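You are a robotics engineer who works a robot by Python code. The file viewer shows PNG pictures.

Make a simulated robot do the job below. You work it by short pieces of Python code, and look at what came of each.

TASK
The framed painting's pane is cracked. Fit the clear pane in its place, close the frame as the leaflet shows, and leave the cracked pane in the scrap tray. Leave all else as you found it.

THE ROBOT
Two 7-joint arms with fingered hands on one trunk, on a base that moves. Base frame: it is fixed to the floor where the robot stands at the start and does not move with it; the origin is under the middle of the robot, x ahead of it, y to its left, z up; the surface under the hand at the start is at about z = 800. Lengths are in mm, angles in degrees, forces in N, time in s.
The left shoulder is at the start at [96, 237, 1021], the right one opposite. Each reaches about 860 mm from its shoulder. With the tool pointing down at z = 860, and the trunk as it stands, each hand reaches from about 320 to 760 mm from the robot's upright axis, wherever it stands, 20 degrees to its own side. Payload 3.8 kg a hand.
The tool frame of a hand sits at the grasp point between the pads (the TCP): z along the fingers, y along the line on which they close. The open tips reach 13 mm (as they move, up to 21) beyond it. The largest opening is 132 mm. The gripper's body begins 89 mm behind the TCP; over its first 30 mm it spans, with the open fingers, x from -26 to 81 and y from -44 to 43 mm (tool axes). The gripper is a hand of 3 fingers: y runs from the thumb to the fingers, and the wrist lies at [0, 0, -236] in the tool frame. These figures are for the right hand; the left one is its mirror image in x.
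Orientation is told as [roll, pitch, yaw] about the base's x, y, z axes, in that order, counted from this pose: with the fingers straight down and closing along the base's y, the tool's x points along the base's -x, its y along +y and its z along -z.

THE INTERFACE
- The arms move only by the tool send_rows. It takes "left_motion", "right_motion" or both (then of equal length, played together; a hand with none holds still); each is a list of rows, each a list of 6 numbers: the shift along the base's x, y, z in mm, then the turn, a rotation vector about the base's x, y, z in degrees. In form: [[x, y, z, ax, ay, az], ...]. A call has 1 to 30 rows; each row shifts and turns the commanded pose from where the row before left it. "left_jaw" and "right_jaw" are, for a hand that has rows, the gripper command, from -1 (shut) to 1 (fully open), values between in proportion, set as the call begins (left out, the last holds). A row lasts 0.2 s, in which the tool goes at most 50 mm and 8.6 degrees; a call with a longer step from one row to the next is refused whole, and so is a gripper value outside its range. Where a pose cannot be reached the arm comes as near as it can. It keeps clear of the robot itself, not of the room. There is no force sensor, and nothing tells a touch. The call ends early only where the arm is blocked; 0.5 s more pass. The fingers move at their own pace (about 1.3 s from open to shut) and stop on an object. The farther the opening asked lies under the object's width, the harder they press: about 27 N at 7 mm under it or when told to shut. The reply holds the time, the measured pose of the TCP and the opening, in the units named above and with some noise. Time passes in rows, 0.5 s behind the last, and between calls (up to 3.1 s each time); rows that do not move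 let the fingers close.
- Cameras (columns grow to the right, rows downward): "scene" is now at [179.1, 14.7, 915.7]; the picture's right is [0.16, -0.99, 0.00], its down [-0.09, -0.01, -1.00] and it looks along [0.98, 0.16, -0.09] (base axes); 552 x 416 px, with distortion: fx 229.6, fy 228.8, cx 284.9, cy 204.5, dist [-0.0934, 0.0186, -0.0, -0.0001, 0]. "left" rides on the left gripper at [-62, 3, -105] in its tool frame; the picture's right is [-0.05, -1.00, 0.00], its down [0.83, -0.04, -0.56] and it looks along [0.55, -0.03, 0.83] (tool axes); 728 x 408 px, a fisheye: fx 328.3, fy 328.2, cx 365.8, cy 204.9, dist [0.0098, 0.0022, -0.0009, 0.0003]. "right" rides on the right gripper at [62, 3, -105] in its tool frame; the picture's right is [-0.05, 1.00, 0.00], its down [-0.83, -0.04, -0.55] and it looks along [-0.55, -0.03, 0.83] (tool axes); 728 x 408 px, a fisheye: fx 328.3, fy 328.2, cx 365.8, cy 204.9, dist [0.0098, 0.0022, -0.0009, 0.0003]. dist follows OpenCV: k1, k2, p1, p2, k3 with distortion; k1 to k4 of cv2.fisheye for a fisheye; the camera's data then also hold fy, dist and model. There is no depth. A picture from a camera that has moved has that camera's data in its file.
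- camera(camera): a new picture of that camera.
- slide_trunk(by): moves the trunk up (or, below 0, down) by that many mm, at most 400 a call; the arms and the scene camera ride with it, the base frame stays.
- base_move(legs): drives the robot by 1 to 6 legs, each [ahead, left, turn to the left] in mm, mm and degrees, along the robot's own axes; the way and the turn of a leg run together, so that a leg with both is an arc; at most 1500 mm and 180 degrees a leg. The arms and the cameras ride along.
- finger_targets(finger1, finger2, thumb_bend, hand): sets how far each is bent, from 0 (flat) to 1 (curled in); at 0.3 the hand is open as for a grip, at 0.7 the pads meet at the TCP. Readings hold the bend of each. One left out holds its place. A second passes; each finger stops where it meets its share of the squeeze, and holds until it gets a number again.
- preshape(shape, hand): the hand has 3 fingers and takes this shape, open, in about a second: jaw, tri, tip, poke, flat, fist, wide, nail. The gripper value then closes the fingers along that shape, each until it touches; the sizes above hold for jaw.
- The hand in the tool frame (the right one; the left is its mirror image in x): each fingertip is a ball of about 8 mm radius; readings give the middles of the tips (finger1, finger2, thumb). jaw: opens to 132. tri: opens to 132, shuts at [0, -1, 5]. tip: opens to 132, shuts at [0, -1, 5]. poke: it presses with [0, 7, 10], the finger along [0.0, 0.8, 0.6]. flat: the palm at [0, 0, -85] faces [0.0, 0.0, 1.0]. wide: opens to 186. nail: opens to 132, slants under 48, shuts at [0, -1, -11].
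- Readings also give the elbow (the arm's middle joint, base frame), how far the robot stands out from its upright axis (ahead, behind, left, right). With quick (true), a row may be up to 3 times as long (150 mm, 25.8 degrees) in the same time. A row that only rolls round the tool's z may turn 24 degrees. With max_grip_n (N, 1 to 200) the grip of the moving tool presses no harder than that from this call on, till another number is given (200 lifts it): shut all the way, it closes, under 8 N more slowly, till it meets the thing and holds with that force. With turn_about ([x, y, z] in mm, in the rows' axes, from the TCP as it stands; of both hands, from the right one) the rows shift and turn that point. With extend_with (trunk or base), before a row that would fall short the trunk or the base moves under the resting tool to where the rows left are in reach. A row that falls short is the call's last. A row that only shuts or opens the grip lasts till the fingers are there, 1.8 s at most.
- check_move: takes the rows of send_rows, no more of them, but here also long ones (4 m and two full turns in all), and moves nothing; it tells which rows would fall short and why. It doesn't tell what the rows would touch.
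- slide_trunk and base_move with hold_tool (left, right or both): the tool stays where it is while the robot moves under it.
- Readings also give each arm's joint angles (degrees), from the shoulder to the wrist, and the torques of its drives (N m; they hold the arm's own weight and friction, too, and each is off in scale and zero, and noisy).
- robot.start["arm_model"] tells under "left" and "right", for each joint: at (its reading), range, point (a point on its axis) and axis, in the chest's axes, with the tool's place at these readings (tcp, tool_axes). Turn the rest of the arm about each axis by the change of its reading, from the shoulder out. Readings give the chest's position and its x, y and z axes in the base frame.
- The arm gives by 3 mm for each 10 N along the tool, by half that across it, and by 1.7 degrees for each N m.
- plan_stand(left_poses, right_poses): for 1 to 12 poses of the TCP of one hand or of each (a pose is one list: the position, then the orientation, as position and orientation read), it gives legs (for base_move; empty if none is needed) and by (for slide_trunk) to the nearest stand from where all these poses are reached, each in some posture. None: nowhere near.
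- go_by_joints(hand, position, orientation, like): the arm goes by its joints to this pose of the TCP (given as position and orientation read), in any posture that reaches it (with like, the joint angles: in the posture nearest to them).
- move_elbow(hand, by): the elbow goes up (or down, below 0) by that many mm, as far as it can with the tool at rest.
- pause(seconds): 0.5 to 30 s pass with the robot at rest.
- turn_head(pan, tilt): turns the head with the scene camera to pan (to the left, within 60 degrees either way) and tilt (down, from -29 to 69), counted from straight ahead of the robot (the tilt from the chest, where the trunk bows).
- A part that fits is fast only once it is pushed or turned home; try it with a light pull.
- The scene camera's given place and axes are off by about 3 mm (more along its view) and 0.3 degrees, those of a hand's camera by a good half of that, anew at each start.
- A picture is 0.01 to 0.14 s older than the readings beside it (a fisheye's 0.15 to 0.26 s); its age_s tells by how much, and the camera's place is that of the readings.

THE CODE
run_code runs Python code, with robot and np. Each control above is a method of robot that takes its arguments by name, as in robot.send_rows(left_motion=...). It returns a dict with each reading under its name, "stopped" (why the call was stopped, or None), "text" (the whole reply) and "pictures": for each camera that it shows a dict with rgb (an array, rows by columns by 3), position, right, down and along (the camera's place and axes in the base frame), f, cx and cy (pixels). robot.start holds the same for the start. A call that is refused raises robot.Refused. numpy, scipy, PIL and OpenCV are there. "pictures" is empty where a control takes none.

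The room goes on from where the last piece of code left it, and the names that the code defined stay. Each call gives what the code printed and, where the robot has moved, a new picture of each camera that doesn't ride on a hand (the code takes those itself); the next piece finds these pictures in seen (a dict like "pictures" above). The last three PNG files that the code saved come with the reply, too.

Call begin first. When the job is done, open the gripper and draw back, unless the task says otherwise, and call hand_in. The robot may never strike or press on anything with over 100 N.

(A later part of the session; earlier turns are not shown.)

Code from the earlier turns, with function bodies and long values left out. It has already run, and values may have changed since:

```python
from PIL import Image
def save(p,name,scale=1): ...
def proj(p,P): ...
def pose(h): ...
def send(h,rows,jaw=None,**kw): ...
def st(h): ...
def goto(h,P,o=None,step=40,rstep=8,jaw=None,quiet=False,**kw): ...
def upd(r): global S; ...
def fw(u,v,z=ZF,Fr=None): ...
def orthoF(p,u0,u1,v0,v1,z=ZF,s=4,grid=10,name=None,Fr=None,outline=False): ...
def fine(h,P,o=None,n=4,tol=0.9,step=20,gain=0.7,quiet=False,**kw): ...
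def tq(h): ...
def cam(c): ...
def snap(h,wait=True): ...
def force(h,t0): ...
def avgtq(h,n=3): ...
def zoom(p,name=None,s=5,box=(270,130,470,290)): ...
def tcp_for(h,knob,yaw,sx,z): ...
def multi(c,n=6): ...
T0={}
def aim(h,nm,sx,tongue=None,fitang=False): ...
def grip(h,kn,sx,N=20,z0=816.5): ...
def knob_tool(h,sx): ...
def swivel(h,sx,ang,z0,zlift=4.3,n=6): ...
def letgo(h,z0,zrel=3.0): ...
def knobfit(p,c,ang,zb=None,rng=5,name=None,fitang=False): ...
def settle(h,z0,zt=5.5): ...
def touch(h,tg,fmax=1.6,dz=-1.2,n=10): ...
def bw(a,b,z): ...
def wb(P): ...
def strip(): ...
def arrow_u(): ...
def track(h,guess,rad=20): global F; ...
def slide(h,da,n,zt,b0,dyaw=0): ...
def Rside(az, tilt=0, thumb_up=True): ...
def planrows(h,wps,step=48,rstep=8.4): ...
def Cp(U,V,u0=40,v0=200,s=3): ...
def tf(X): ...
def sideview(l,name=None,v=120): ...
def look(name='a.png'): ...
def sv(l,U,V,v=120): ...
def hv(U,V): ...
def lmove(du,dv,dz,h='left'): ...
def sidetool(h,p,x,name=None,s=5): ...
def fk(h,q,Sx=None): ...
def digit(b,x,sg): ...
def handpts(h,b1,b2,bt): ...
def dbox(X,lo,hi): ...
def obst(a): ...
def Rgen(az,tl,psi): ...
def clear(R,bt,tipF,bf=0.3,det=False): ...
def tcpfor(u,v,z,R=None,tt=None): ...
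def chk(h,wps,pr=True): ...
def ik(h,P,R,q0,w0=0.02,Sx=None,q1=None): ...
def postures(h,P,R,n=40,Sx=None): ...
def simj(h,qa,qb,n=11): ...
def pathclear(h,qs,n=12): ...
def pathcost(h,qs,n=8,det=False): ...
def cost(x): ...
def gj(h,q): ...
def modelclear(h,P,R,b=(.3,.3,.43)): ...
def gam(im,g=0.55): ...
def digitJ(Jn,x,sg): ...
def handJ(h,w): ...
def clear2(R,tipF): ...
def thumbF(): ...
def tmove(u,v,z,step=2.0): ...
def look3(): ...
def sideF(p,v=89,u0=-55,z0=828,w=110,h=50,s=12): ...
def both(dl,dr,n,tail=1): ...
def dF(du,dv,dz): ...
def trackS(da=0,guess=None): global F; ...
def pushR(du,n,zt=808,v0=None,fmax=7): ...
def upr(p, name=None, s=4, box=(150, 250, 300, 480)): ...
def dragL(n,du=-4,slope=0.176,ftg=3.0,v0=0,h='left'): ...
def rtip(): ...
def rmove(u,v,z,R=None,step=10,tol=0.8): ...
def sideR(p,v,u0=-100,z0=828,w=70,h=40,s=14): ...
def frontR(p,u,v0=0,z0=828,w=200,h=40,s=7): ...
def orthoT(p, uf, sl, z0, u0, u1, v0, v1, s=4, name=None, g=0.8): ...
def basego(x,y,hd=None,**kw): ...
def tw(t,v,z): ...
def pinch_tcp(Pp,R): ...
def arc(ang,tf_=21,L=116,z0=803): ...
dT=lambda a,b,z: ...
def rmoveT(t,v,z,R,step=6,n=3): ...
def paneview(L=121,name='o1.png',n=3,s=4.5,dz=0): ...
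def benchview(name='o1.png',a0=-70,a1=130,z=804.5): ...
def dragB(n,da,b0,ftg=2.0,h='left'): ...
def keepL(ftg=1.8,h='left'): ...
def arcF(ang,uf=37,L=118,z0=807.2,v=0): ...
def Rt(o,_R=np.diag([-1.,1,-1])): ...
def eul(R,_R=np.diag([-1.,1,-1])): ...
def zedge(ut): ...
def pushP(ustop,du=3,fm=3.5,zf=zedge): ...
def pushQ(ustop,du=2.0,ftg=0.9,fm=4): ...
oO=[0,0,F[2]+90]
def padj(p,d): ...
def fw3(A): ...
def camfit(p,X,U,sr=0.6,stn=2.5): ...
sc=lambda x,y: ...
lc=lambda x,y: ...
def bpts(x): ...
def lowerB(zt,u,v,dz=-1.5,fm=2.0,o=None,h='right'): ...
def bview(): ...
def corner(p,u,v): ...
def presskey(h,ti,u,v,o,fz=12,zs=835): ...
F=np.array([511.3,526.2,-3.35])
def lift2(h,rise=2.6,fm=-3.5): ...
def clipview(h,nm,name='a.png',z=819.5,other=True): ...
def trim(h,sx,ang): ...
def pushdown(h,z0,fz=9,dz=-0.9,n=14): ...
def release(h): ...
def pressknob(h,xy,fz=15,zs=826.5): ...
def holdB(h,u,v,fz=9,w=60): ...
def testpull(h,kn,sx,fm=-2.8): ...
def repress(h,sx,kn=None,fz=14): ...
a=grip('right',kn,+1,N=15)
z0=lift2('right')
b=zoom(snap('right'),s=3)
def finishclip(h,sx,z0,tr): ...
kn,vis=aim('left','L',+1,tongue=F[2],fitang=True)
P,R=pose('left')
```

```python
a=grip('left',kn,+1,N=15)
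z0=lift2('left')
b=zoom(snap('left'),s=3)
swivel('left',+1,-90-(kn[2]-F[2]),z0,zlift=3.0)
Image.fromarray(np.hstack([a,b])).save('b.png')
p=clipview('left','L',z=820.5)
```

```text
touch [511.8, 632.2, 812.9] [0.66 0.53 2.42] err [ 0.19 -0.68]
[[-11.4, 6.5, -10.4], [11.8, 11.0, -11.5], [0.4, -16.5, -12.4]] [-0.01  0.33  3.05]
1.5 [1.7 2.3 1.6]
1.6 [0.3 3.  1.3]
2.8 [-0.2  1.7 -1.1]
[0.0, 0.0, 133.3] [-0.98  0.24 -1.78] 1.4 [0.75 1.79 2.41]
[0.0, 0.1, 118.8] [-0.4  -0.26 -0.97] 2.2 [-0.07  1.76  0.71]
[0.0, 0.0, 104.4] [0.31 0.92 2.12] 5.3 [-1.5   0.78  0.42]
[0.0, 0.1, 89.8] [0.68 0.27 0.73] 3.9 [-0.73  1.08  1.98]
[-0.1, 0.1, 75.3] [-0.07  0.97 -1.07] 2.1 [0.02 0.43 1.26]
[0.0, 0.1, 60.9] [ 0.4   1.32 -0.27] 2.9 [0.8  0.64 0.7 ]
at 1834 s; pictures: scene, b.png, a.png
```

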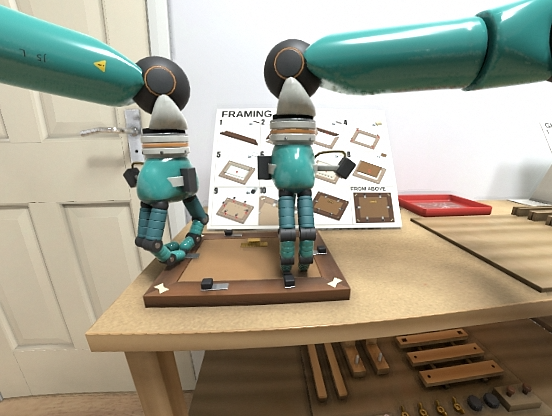

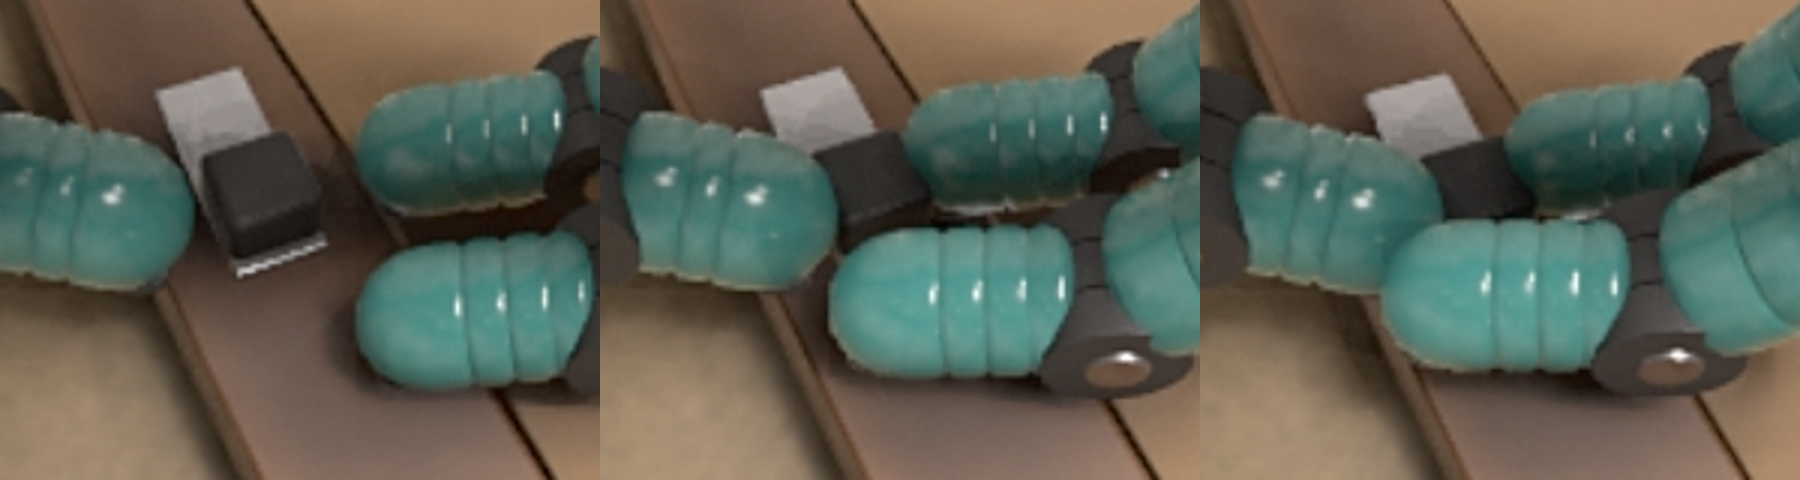

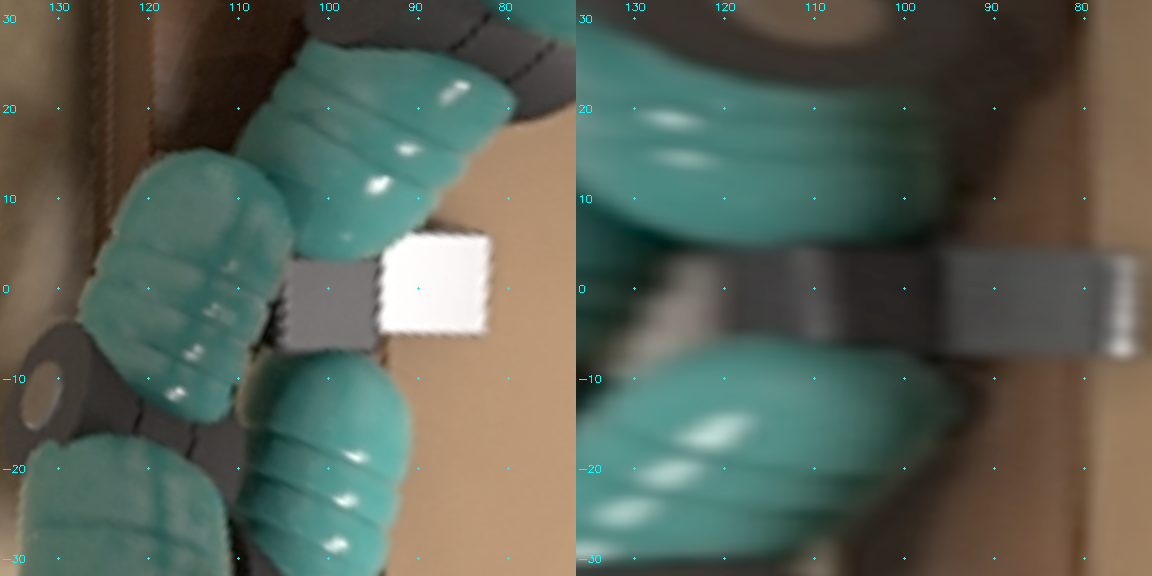

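```python
k3=finishclip('left',+1,z0,1.0)
```

```text
2.1 [-0.2  0.7  1.2]
1.7 [-1.3  0.9  2.7]
1.7 [-0.6  1.2  3.7]
1.6 [-0.4  1.2  6.6]
knob [  0.3 104.3] ang -89.9 kc [ -0.2 105. ]
[(826.7, 0.4), (824.1, 0.1), (822.1, -0.1), (821.7, 0.8), (820.2, 1.9), (820.2, 1.4), (819.8, 4.6), (819.7, 7.2), (819.7, 7.3), (819.7, 9.2), (819.4, 12.4), (818.5, 15.2)] [-3.1  2.7 15.2] [[-12.1, 1.3, -13.2], [12.0, 1.4, -14.8], [0.8, -3.0, -14.9]]
touch [521.2, 636.4, 812.8] [ 0.14 -0.3   3.12] err [1.17 0.29]
[[-11.9, 7.7, -11.0], [11.9, 11.7, -11.1], [0.4, -12.9, -12.1]] [-0.19  0.69  2.62]
pull [(0.1, 2.1), (0.5, -0.4), (0.7, -0.4), (1.9, -0.1), (2.0, -0.1), (2.4, -0.5), (2.4, -0.0), (2.0, -2.1), (2.1, -2.8)]
back 2.3 [ 0.6 -0.2  1.4]
knob [ -0.8 104.6] ang -89.3 kc [ -0.1 105.7]
[(825.2, 1.1), (825.1, 0.2), (822.1, 0.6), (821.2, 0.4), (821.9, 2.2), (820.4, 3.3), (820.6, 4.6), (820.4, 5.8), (820.0, 8.3), (819.9, 9.3), (819.8, 11.1), (819.5, 12.3), (819.4, 12.8), (820.2, 14.5)] [-1.9  1.  14.5] [[-12.2, 0.9, -13.4], [12.2, 0.7, -14.0], [0.1, -3.4, -15.0]]
at 1908 s; pictures: scene, a.png
```

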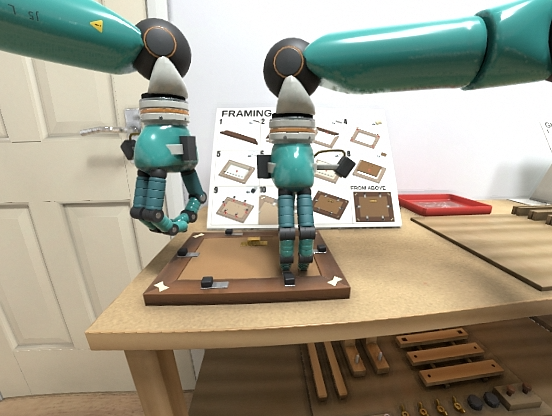

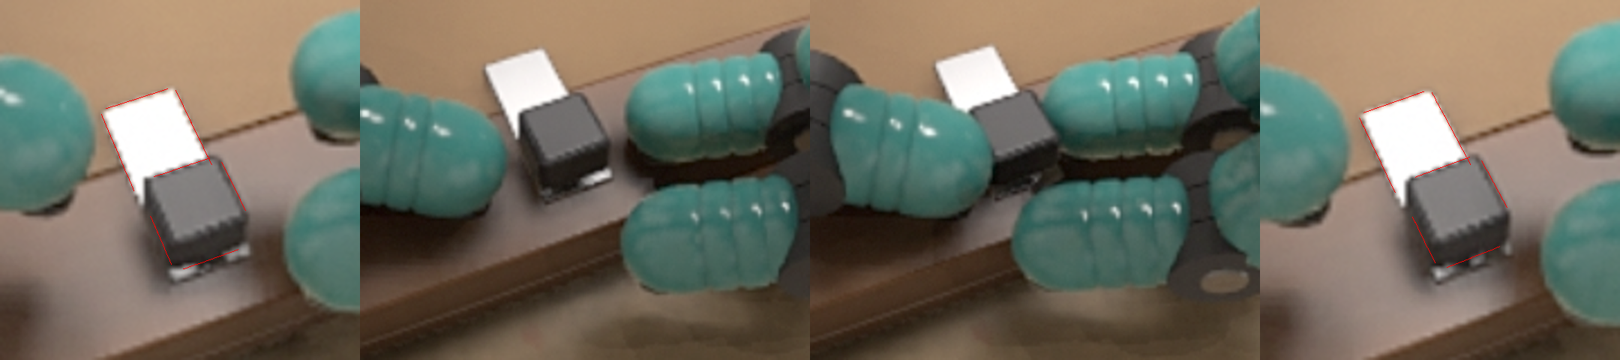

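```python
kn,vis=aim('left','NL',+1,tongue=F[2]-90,fitang=True); st('left')
P,R=pose('left'); r_=chk('left',[(P-[0,0,14],Rt([0,0,105])),(P-[0,0,14],Rt([0,0,153]))])
s=multi('scene',6); Image.fromarray(s['rgb'][255:310,170:330]).resize((1440,495),Image.BICUBIC).save('b.png')
Image.fromarray(vis).save('a.png')
```

```text
NL [435.02 578.46 -92.35] [-79.2   47.72] 1.720451462841084 yaw 60.85000000000002
left 1912.7 [437.1, 583.8, 827.0] [0.0, 0.0, 61.1] w 31.2 q [107.4, 51.3, -83.0, 113.3, -91.5, 79.6, 59.9] elb [402.8, 876.1, 1120.8]
3 every row is in reach
at 1913 s; pictures: scene, b.png, a.png
```

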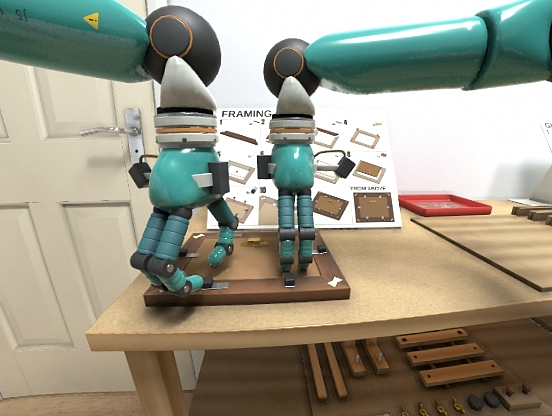

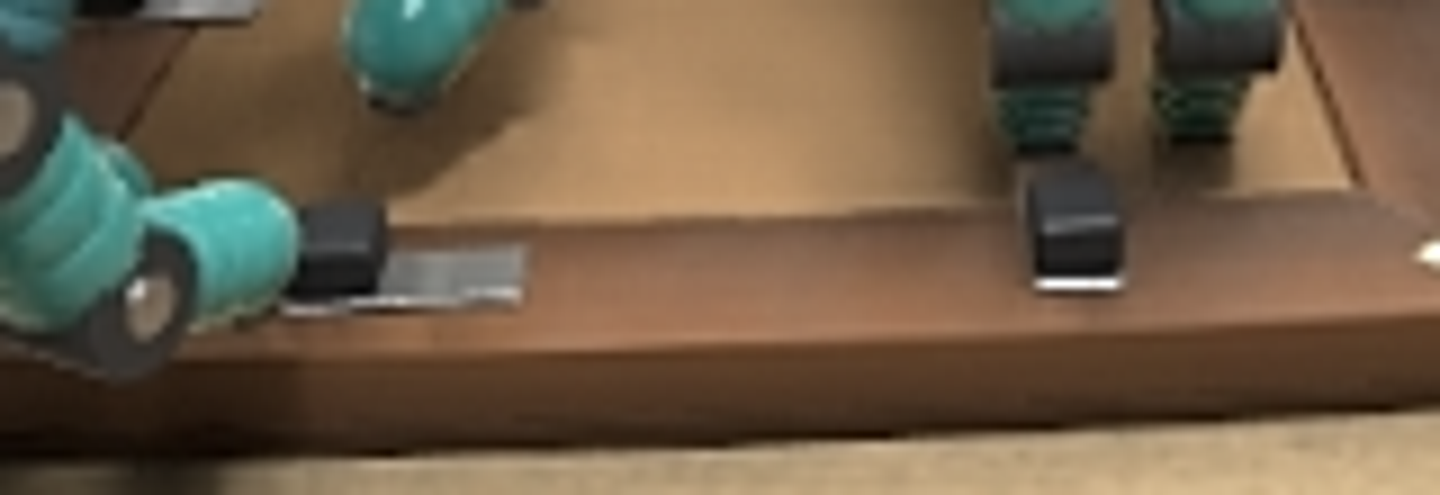

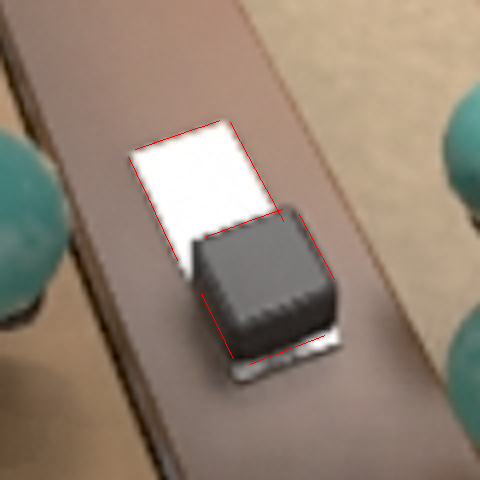

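```python
a=grip('left',kn,+1,N=15); h='left'
z0=pose(h)[0][2]; log=[]
for i in range(12):
    f=force(h,T0[h]); c=np.clip(0.15*f[:2],-0.4,0.4)
    send(h,[[c[0],c[1],0.6,0,0,0],[0]*6,[0]*6]); f=force(h,T0[h]); dz=pose(h)[0][2]-z0; log.append((round(float(dz),1),round(float(f[2]),1)))
    if f[2]<-3 or dz>3.5: break
print(log)
b=zoom(snap('left'),s=3)
swivel('left',+1,0-(kn[2]-F[2]),z0,zlift=3.0)
Image.fromarray(np.hstack([a,b])).save('b.png')
p=clipview('left','NL',z=820.5)
```

```text
touch [436.6, 584.1, 813.0] [-0.73 -0.85  3.87] err [-0.9   0.16]
[[-12.3, 5.2, -11.6], [12.1, 11.8, -11.4], [-0.8, -12.4, -13.7]] [-0.93  0.49  4.39]
[(0.4, 3.0), (0.5, 2.4), (1.4, 0.2), (1.5, 0.3), (1.7, 0.3), (1.9, -0.3), (2.2, 0.3), (4.0, -0.3)]
[-0.1, 0.0, 76.6] [ 0.13 -0.28 -0.99] 3.1 [ 0.28 -0.1  -0.65]
[0.0, 0.1, 91.4] [ 0.63 -0.36 -0.88] 3.2 [0.07 0.13 1.33]
[-0.2, 0.1, 106.3] [-0.08 -1.16 -1.88] 2.2 [-0.02  0.5   1.14]
[-0.3, 0.3, 121.3] [-0.23  0.6   0.04] 4.1 [ 0.98 -1.61  0.38]
[0.0, 0.0, 135.9] [-0.56 -1.51 -0.49] 3.6 [ 0.03 -0.25 -0.09]
[-0.2, 0.0, 150.7] [-0.44 -1.09 -2.69] 1.4 [ 0.04 -0.12 -0.38]
at 1936 s; pictures: scene, b.png, a.png
```

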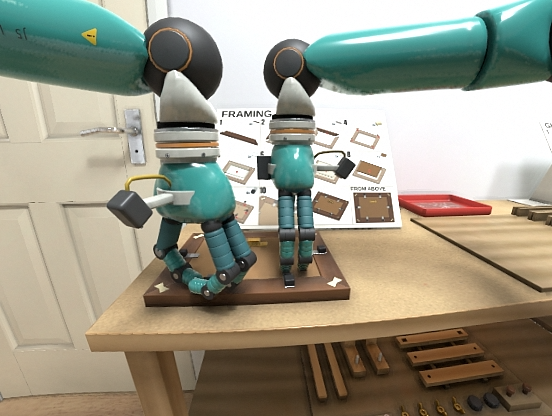

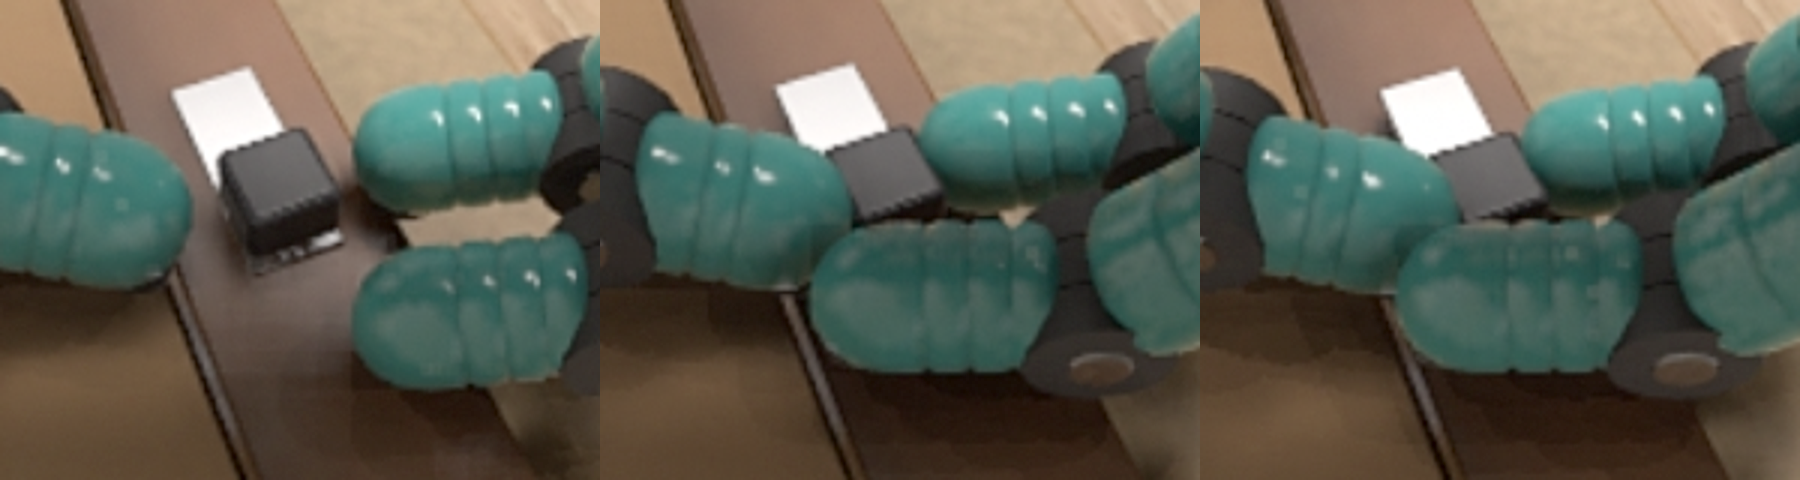

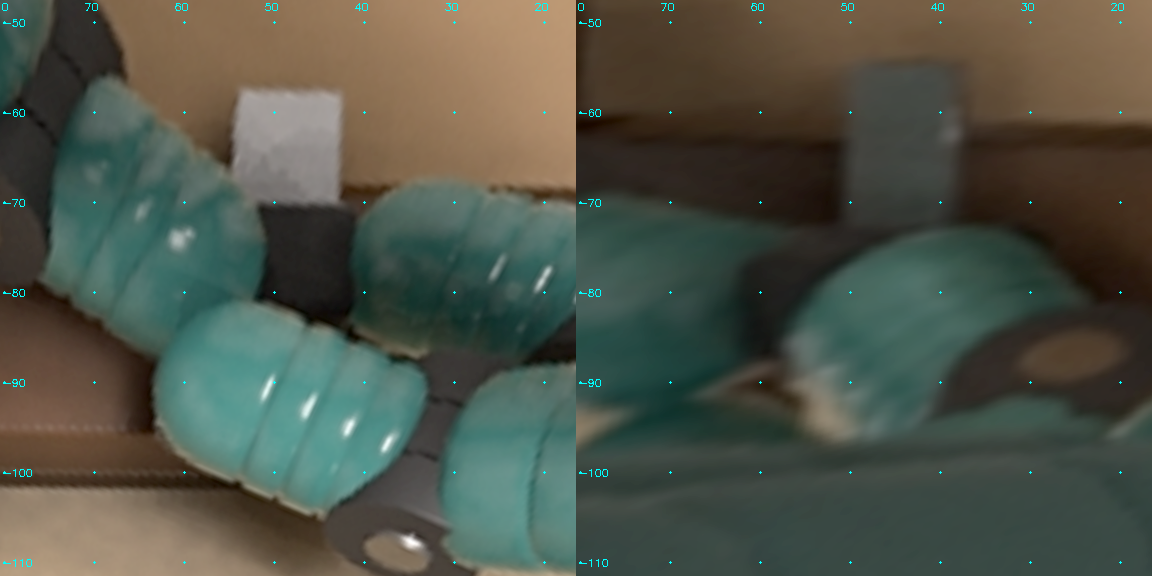

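```python
k3=finishclip('left',+1,z0,2.0)
```

```text
2.1 [ 0.1 -0.6  0.5]
1.7 [-0.5  0.3  3.7]
0.7 [0.2 0.2 4. ]
0.7 [-1.2  0.8  6.2]
knob [-78.7  47.6] ang -2.1 kc [-80.8  48.8]
[(827.1, 0.6), (825.1, 0.1), (825.0, 1.0), (822.7, 0.3), (822.3, 0.6), (820.2, 3.2), (820.1, 3.8), (819.8, 5.3), (821.2, 9.7), (821.2, 10.7), (821.0, 11.5), (820.7, 13.4), (818.8, 14.8)] [-1.2  0.3 14.8] [[-12.0, 0.6, -14.5], [11.7, -0.7, -13.6], [-0.5, -2.3, -15.5]]
touch [429.7, 581.8, 813.4] [-0.81  1.1   4.66] err [0.56 0.05]
[[-11.3, 8.8, -9.1], [11.7, 11.1, -10.5], [-0.2, -13.4, -11.9]] [-0.3  -0.37  3.57]
pull [(0.0, 3.1), (-0.7, 2.1), (-0.2, 1.3), (-0.2, 0.7), (0.1, -0.9), (0.2, -1.2), (-0.4, -0.1), (-0.4, -0.3), (0.1, -3.0)]
back 0.0 [1.2 0.2 1.4]
knob [-78.9  47. ] ang -1.1 kc [-79.5  50.1]
[(825.3, 1.0), (823.6, 0.5), (823.5, 0.4), (821.6, -0.5), (820.3, 1.6), (820.0, 3.5), (819.8, 5.9), (820.4, 7.3), (820.4, 7.3), (820.3, 8.9), (820.2, 11.7), (820.0, 13.2), (819.3, 15.6)] [-1.2  0.6 15.6] [[-12.6, 1.4, -14.3], [12.2, 0.7, -14.4], [0.2, -2.8, -14.7]]
at 2016 s; pictures: scene, a.png
```

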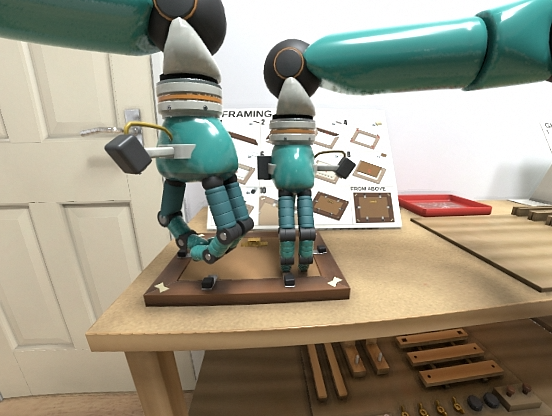

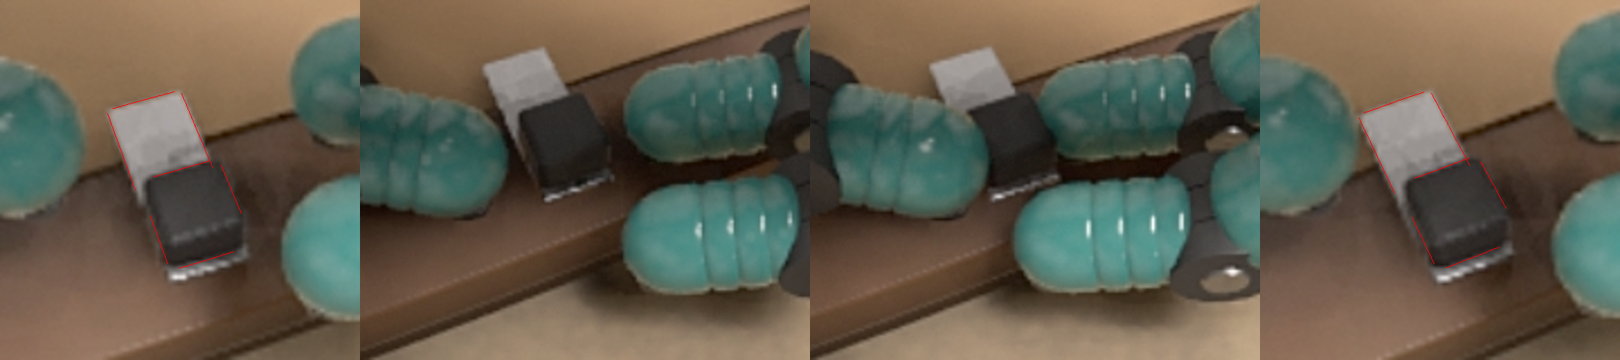

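```python
goto('left',fw(-20,75,875),[0,0,100],step=25,quiet=True)
kn,vis=aim('left','FL',+1,tongue=F[2]-92,fitang=True); st('left')
P,R=pose('left'); r_=chk('left',[(P-[0,0,14],Rt([0,0,15])),(P-[0,0,14],Rt([0,0,-32]))])
Image.fromarray(vis).save('a.png'); save(cam('left'),'b.png',1.5)
```

```text
FL [594.8  566.02 -97.85] [81.03 44.63] 1.7812997132183388 yaw 58.85000000000002
left 2024.0 [596.9, 575.1, 827.3] [-0.2, 0.0, 58.8] w 32.0 q [107.4, 39.3, -79.2, 71.8, -88.9, 83.3, 27.8] elb [416.6, 814.1, 1094.0]
3 every row is in reach
at 2024 s; pictures: scene, a.png, b.png
```

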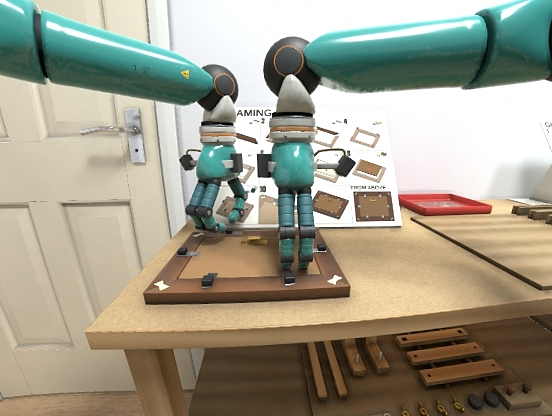

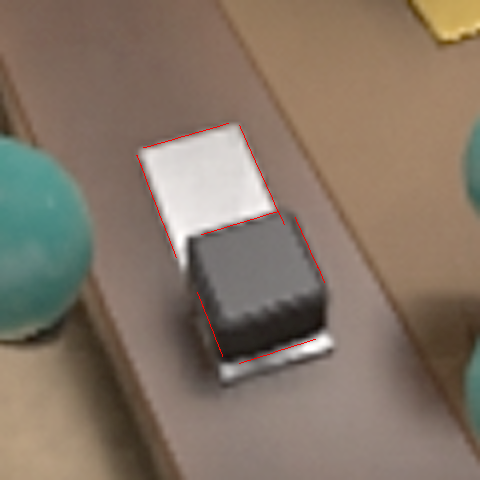

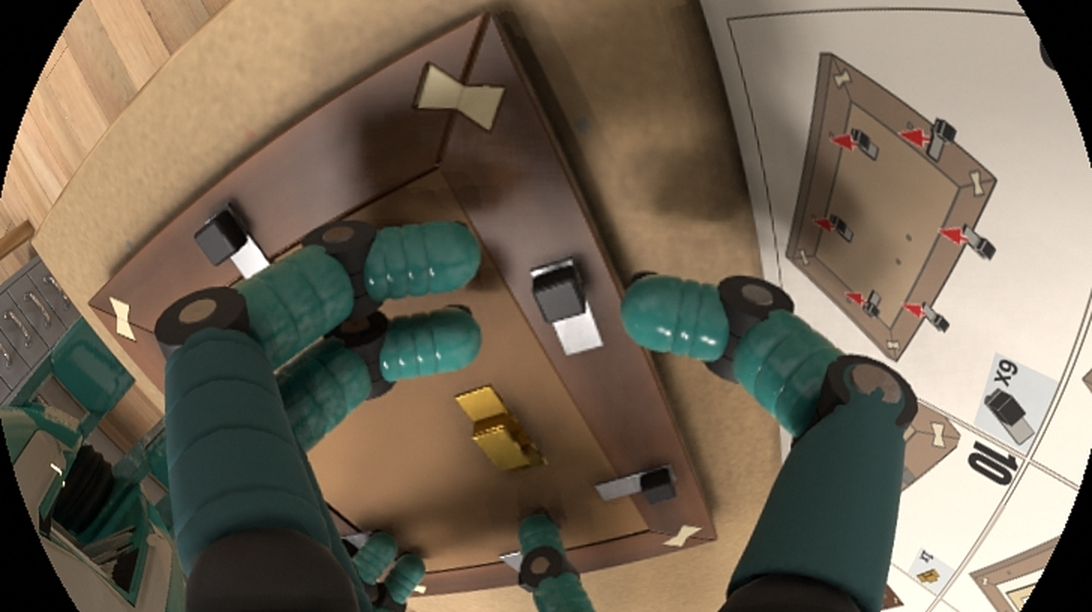

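```python
s=multi('scene',3)
A_=np.array([608,205,800.5]);B_=np.array([663,621,800.5]); e=(B_-A_)/np.linalg.norm(B_-A_); n=np.array([e[1],-e[0],0])
print(proj(s,[A_,B_]))
best=min(((np.linalg.norm(proj(s,A_+Lh*(np.sin(t)*n+np.cos(t)*np.array([0,0,1])))[0]-[394,111]),np.degrees(t),Lh) for t in np.radians(np.arange(0,45,1.)) for Lh in np.arange(200,340,2.)))
print(best)
t=np.radians(best[1]); N_=np.cos(t)*n-np.sin(t)*np.array([0,0,1])
for y in (55,30,10,-7,-20,-30):
    T=tcp_for('left',kn,y,1,812); print(y,[round(float(-(T+Rt([0,0,y])@np.array(q)-A_)@N_)) for q in ([-85,0,-95],[-85,15,-95],[-85,-15,-95],[0,-65,-50],[0,-45,-15])])
save(s,'a.png',2)
```

```text
[[401.71 229.58]
 [206.74 230.76]]
(np.float64(0.5146201003086976), np.float64(20.0), np.float64(272.0))
55 [54, 67, 42, 21, 26]
30 [26, 34, 17, 36, 36]
10 [12, 16, 8, 54, 48]
-7 [8, 8, 8, 72, 60]
-20 [10, 7, 13, 85, 69]
-30 [14, 9, 19, 96, 77]
at 2024 s; pictures: a.png
```

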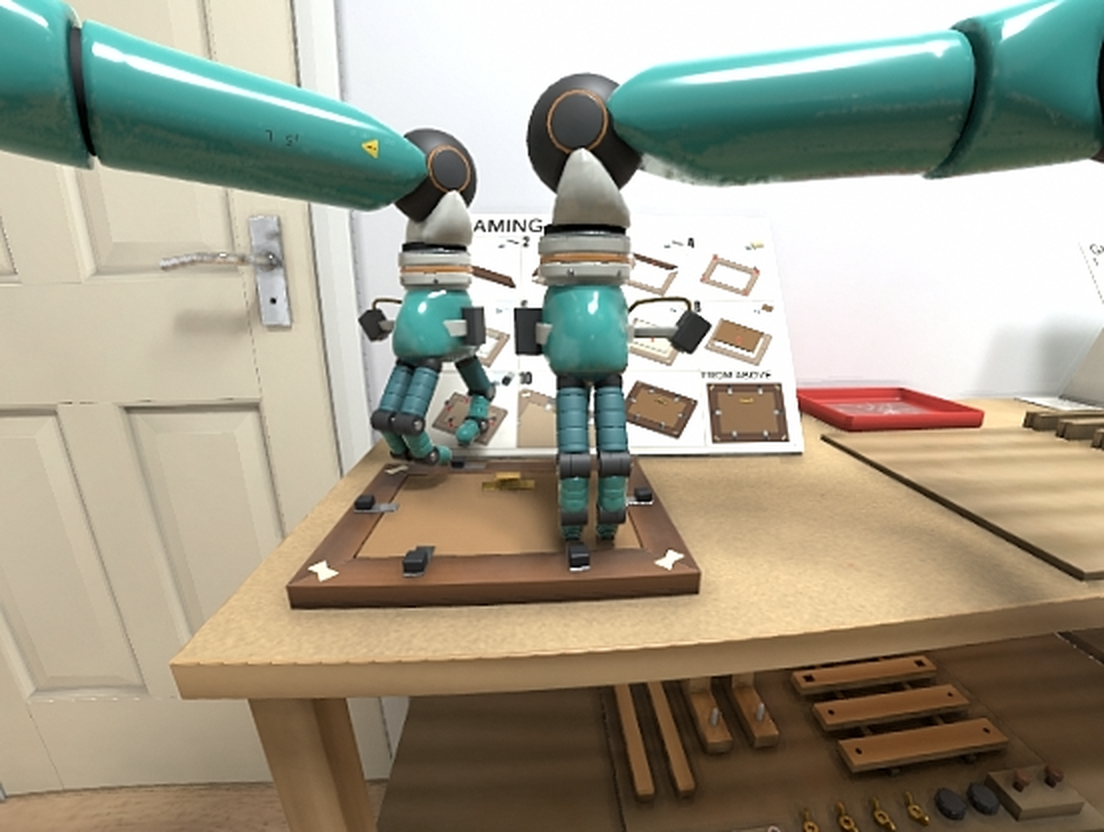

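```python
a=grip('left',kn,+1,N=15)
z0=lift2('left')
b=zoom(snap('left'),s=3)
swivel('left',+1,-180-(kn[2]-F[2])+0.5,z0,zlift=3.0)
Image.fromarray(np.hstack([a,b])).save('b.png')
p=clipview('left','FL',z=820.5)
```

```text
touch [598.5, 571.6, 812.5] [-0.03 -0.52  2.67] err [0.71 0.36]
[[-11.9, 4.9, -12.6], [12.0, 10.7, -11.1], [0.7, -13.2, -11.8]] [ 0.41 -0.12  2.53]
0.1 [ 1.  -0.4  4. ]
1.0 [ 1.3 -0.6  1.9]
1.3 [ 1.5 -0.8 -0. ]
2.5 [-0.4 -0.3 -0.6]
3.4 [-0.4 -0.3  0.8]
[0.0, 0.1, 42.4] [-0.29 -0.12 -0.1 ] 3.1 [-0.39  0.7  -0.67]
[-0.2, -0.1, 28.0] [-1.05 -0.45  0.08] 3.3 [ 0.02  0.51 -0.83]
[-0.1, 0.1, 13.9] [-0.36  1.23 -0.7 ] 2.5 [-1.34 -0.04 -0.6 ]
[0.0, 0.0, -0.5] [-1.14  0.99  0.09] 3.3 [-2.39  1.18 -1.04]
[0.1, -0.1, -14.3] [ 0.04  0.96 -0.32] 2.9 [-2.31  1.23 -1.25]
[0.2, -0.2, -28.5] [-1.12  1.17 -0.53] 2.7 [ 0.96  2.1  -1.33]
at 2043 s; pictures: scene, b.png, a.png
```

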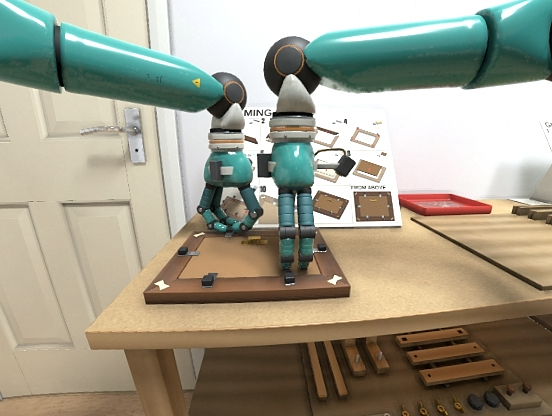

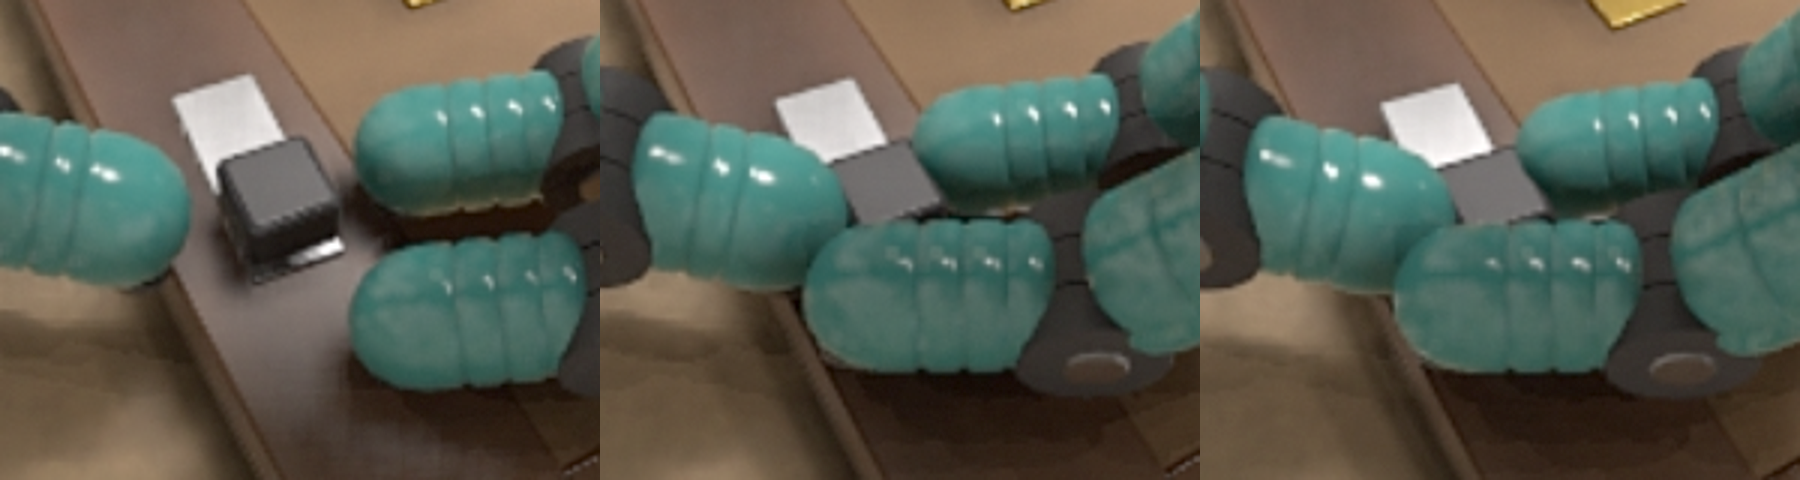

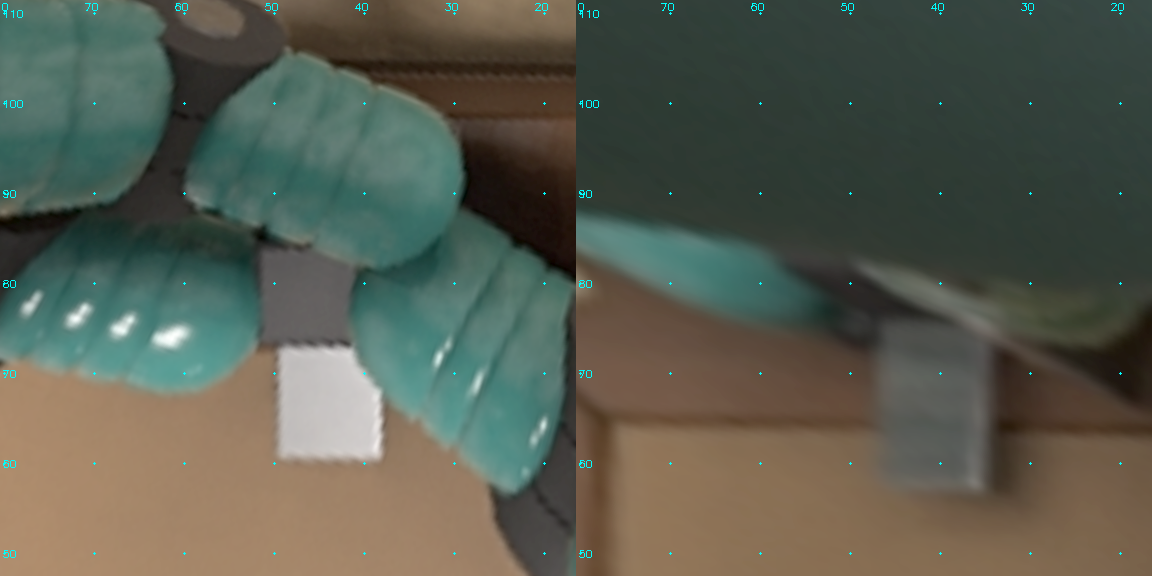

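```python
k3=finishclip('left',+1,z0,0)
```

```text
2.4 [0.5 0.9 0.3]
3.4 [-0.3  0.9  0.6]
1.5 [-0.4  0.4  2.3]
1.4 [1.  2.  3.1]
1.3 [0.5 1.1 5.2]
knob [80.4 42.9] ang 178.1 kc [79.5 45.3]
[(826.9, 0.0), (826.0, 0.6), (823.8, -0.2), (822.7, 0.4), (821.8, 0.1), (821.8, 2.8), (820.6, 4.1), (820.5, 5.6), (820.4, 6.6), (820.3, 8.5), (820.2, 10.0), (819.6, 11.2), (819.2, 11.4), (819.3, 13.0), (819.2, 14.9)] [-2.1  2.5 14.9] [[-11.7, 2.0, -13.9], [12.3, 0.7, -13.2], [0.0, -1.9, -16.1]]
touch [597.4, 562.3, 812.9] [ 1.01 -0.19  3.05] err [-1.63 -0.54]
[[-11.5, 5.2, -13.1], [12.1, 11.3, -10.0], [-0.5, -12.2, -11.5]] [0.37 0.53 2.92]
pull [(0.1, 1.9), (0.2, 2.3), (0.2, 2.2), (0.4, -0.1), (1.7, -0.4), (1.9, -2.1), (2.1, -3.3)]
back 2.3 [ 0.6 -1.2  1.7]
knob [81.1 44.9] ang 178.1 kc [79.2 43.2]
[(826.5, -0.0), (824.1, 0.2), (824.3, -0.2), (821.4, 0.2), (821.8, 1.9), (821.5, 3.1), (821.4, 4.9), (818.8, 6.8), (818.5, 8.8), (818.5, 8.6), (818.3, 10.3), (819.6, 12.0), (819.4, 13.7), (819.1, 15.0)] [-1.2  2.2 15. ] [[-11.8, 1.0, -14.2], [12.0, 1.0, -13.1], [0.5, -3.4, -15.7]]
at 2120 s; pictures: scene, a.png
```

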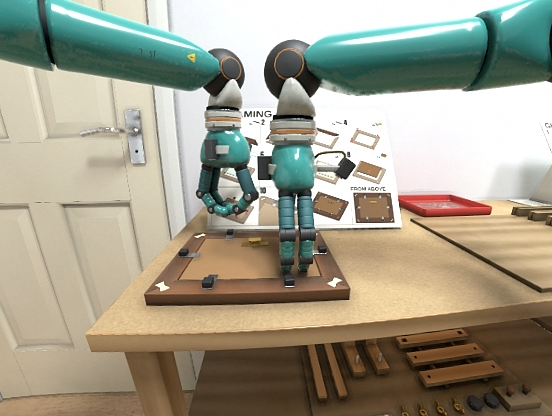

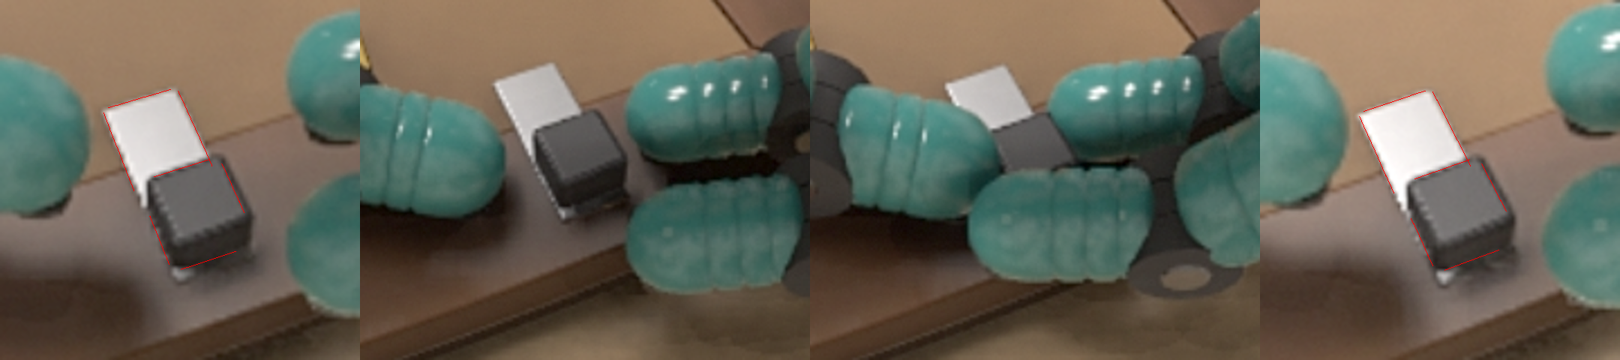

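```python
goto('left',fw(-20,110,900),[0,0,20],step=25,quiet=True)
send('right',[[0,0,3,0,0,0]]*3+[[0,0,15,0,0,0]]*3)
goto('right',fw(-10,-240,930),oO,step=30,quiet=True,jaw=1)
upd(robot.preshape(shape='jaw',hand='left'))
goto('left',fw(25,0,985),[0,0,F[2]],step=30,jaw=1,quiet=True); st('left')
l=track('left',F); l=multi('left',5)
orthoF(l,-110,110,-130,130,z=816.5,s=4.5,name='o1.png',grid=0); save(l,'a.png',1.6)
```

```text
left 2130.4 [539.5, 526.8, 986.5] [0.0, -0.2, -3.5] w 131.3 q [121.1, 39.5, -73.2, 79.1, -79.4, 96.4, -23.3] elb [413.5, 793.5, 1186.3]
F [512.82 524.16  -4.94] bench [133.49  12.57]
at 2131 s; pictures: scene, o1.png, a.png
```

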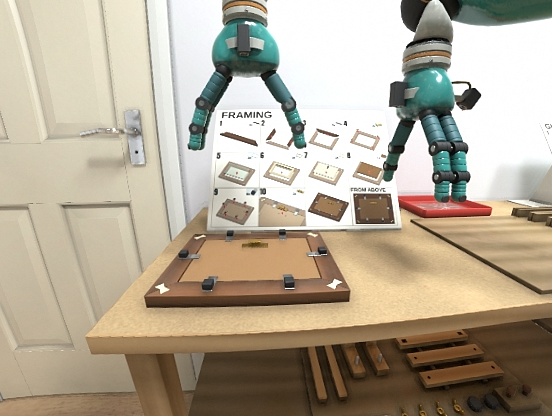

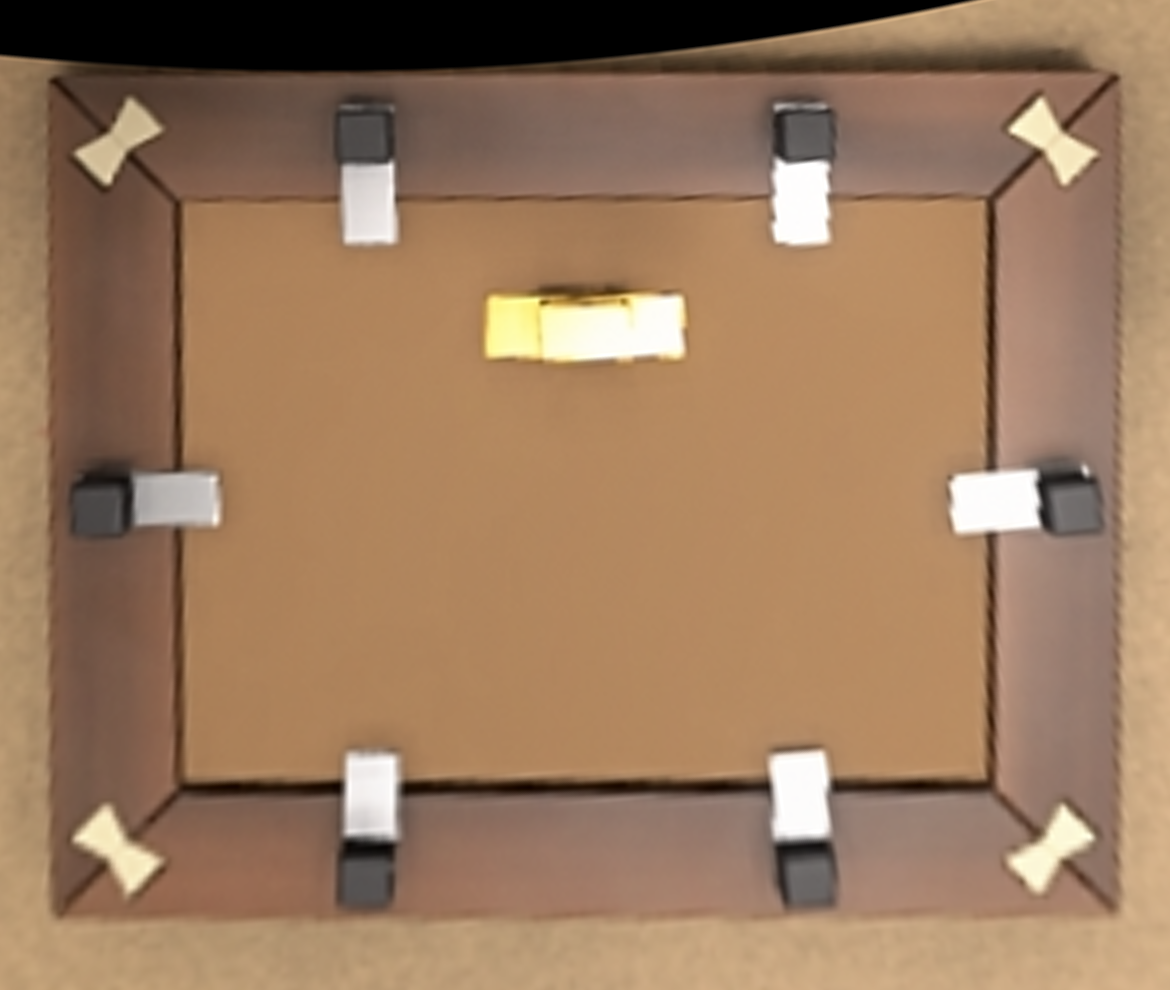

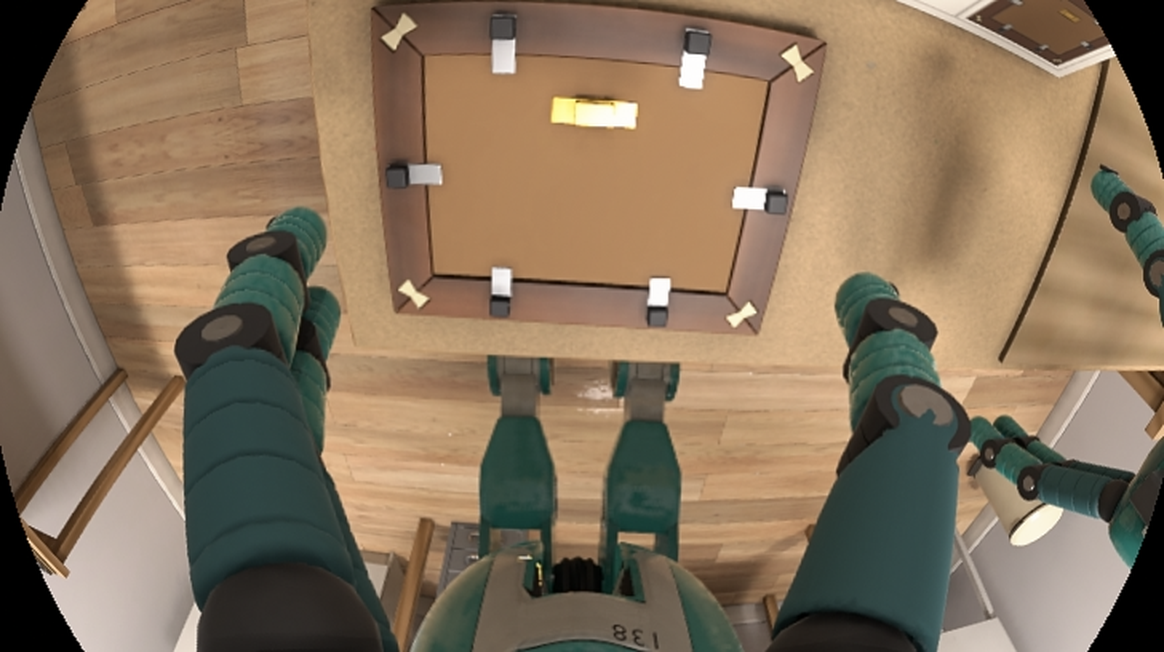

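```python
oP=[0,0,F[2]+4.6]
goto('left',fw(-114,0,900),oP,step=30,quiet=True); goto('left',fw(-114,0,835),oP,step=20,quiet=True)
goto('left',fw(-114,0,822),oP,step=8,quiet=True); fine('left',fw(-112,0,817.5),oP)
T0['left']=avgtq('left',2); nC=0
for i in range(9):
    P,R=pose('left'); e=tf(P)
    d=dF(1.5,0.4*(0-e[1]),0.4*(817.5-e[2]))
    send('left',[list(np.r_[d/2,0,0,0])]*2+[[0]*6]); f=force('left',T0['left']); e=tf(pose('left')[0]); print(e.round(1),f.round(1))
    if e[0]>-102.8 or np.linalg.norm(f)>6: break
send('left',[list(np.r_[dF(-3,0,0),0,0,0])]*2+[list(np.r_[dF(-1,0,12),0,0,0])]*4+[[0]*6])
goto('left',fw(25,0,985),[0,0,F[2]],step=30,quiet=True)
l=track('left',F); l=multi('left',5)
orthoF(l,-110,110,-130,130,z=816.5,s=4.5,name='o1.png',grid=0)
```

```text
left 2136.6 [401.0, 533.2, 817.9] [0.3, 0.1, 0.0] w 131.3 q [106.5, 41.7, -81.9, 113.3, -94.3, 81.8, 8.2] elb [415.0, 828.5, 1100.1]
[-109.4   -0.4  816.4] [ 0.1 -0.4 -0.2]
[-108.3    2.   818. ] [-0.5  0.2  0.1]
[-109.    -0.7  818.5] [-0.5  0.3 -0.8]
[-105.6    1.2  817.7] [-1.6 -0.3 -0.7]
[-103.3    0.4  817.5] [-1.8  0.2 -0.1]
[-102.1   -0.8  817.4] [-1.2 -0.3 -1.4]
F [518.26 523.36  -4.08] bench [138.98  12.11]
at 2146 s; pictures: scene, o1.png
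```

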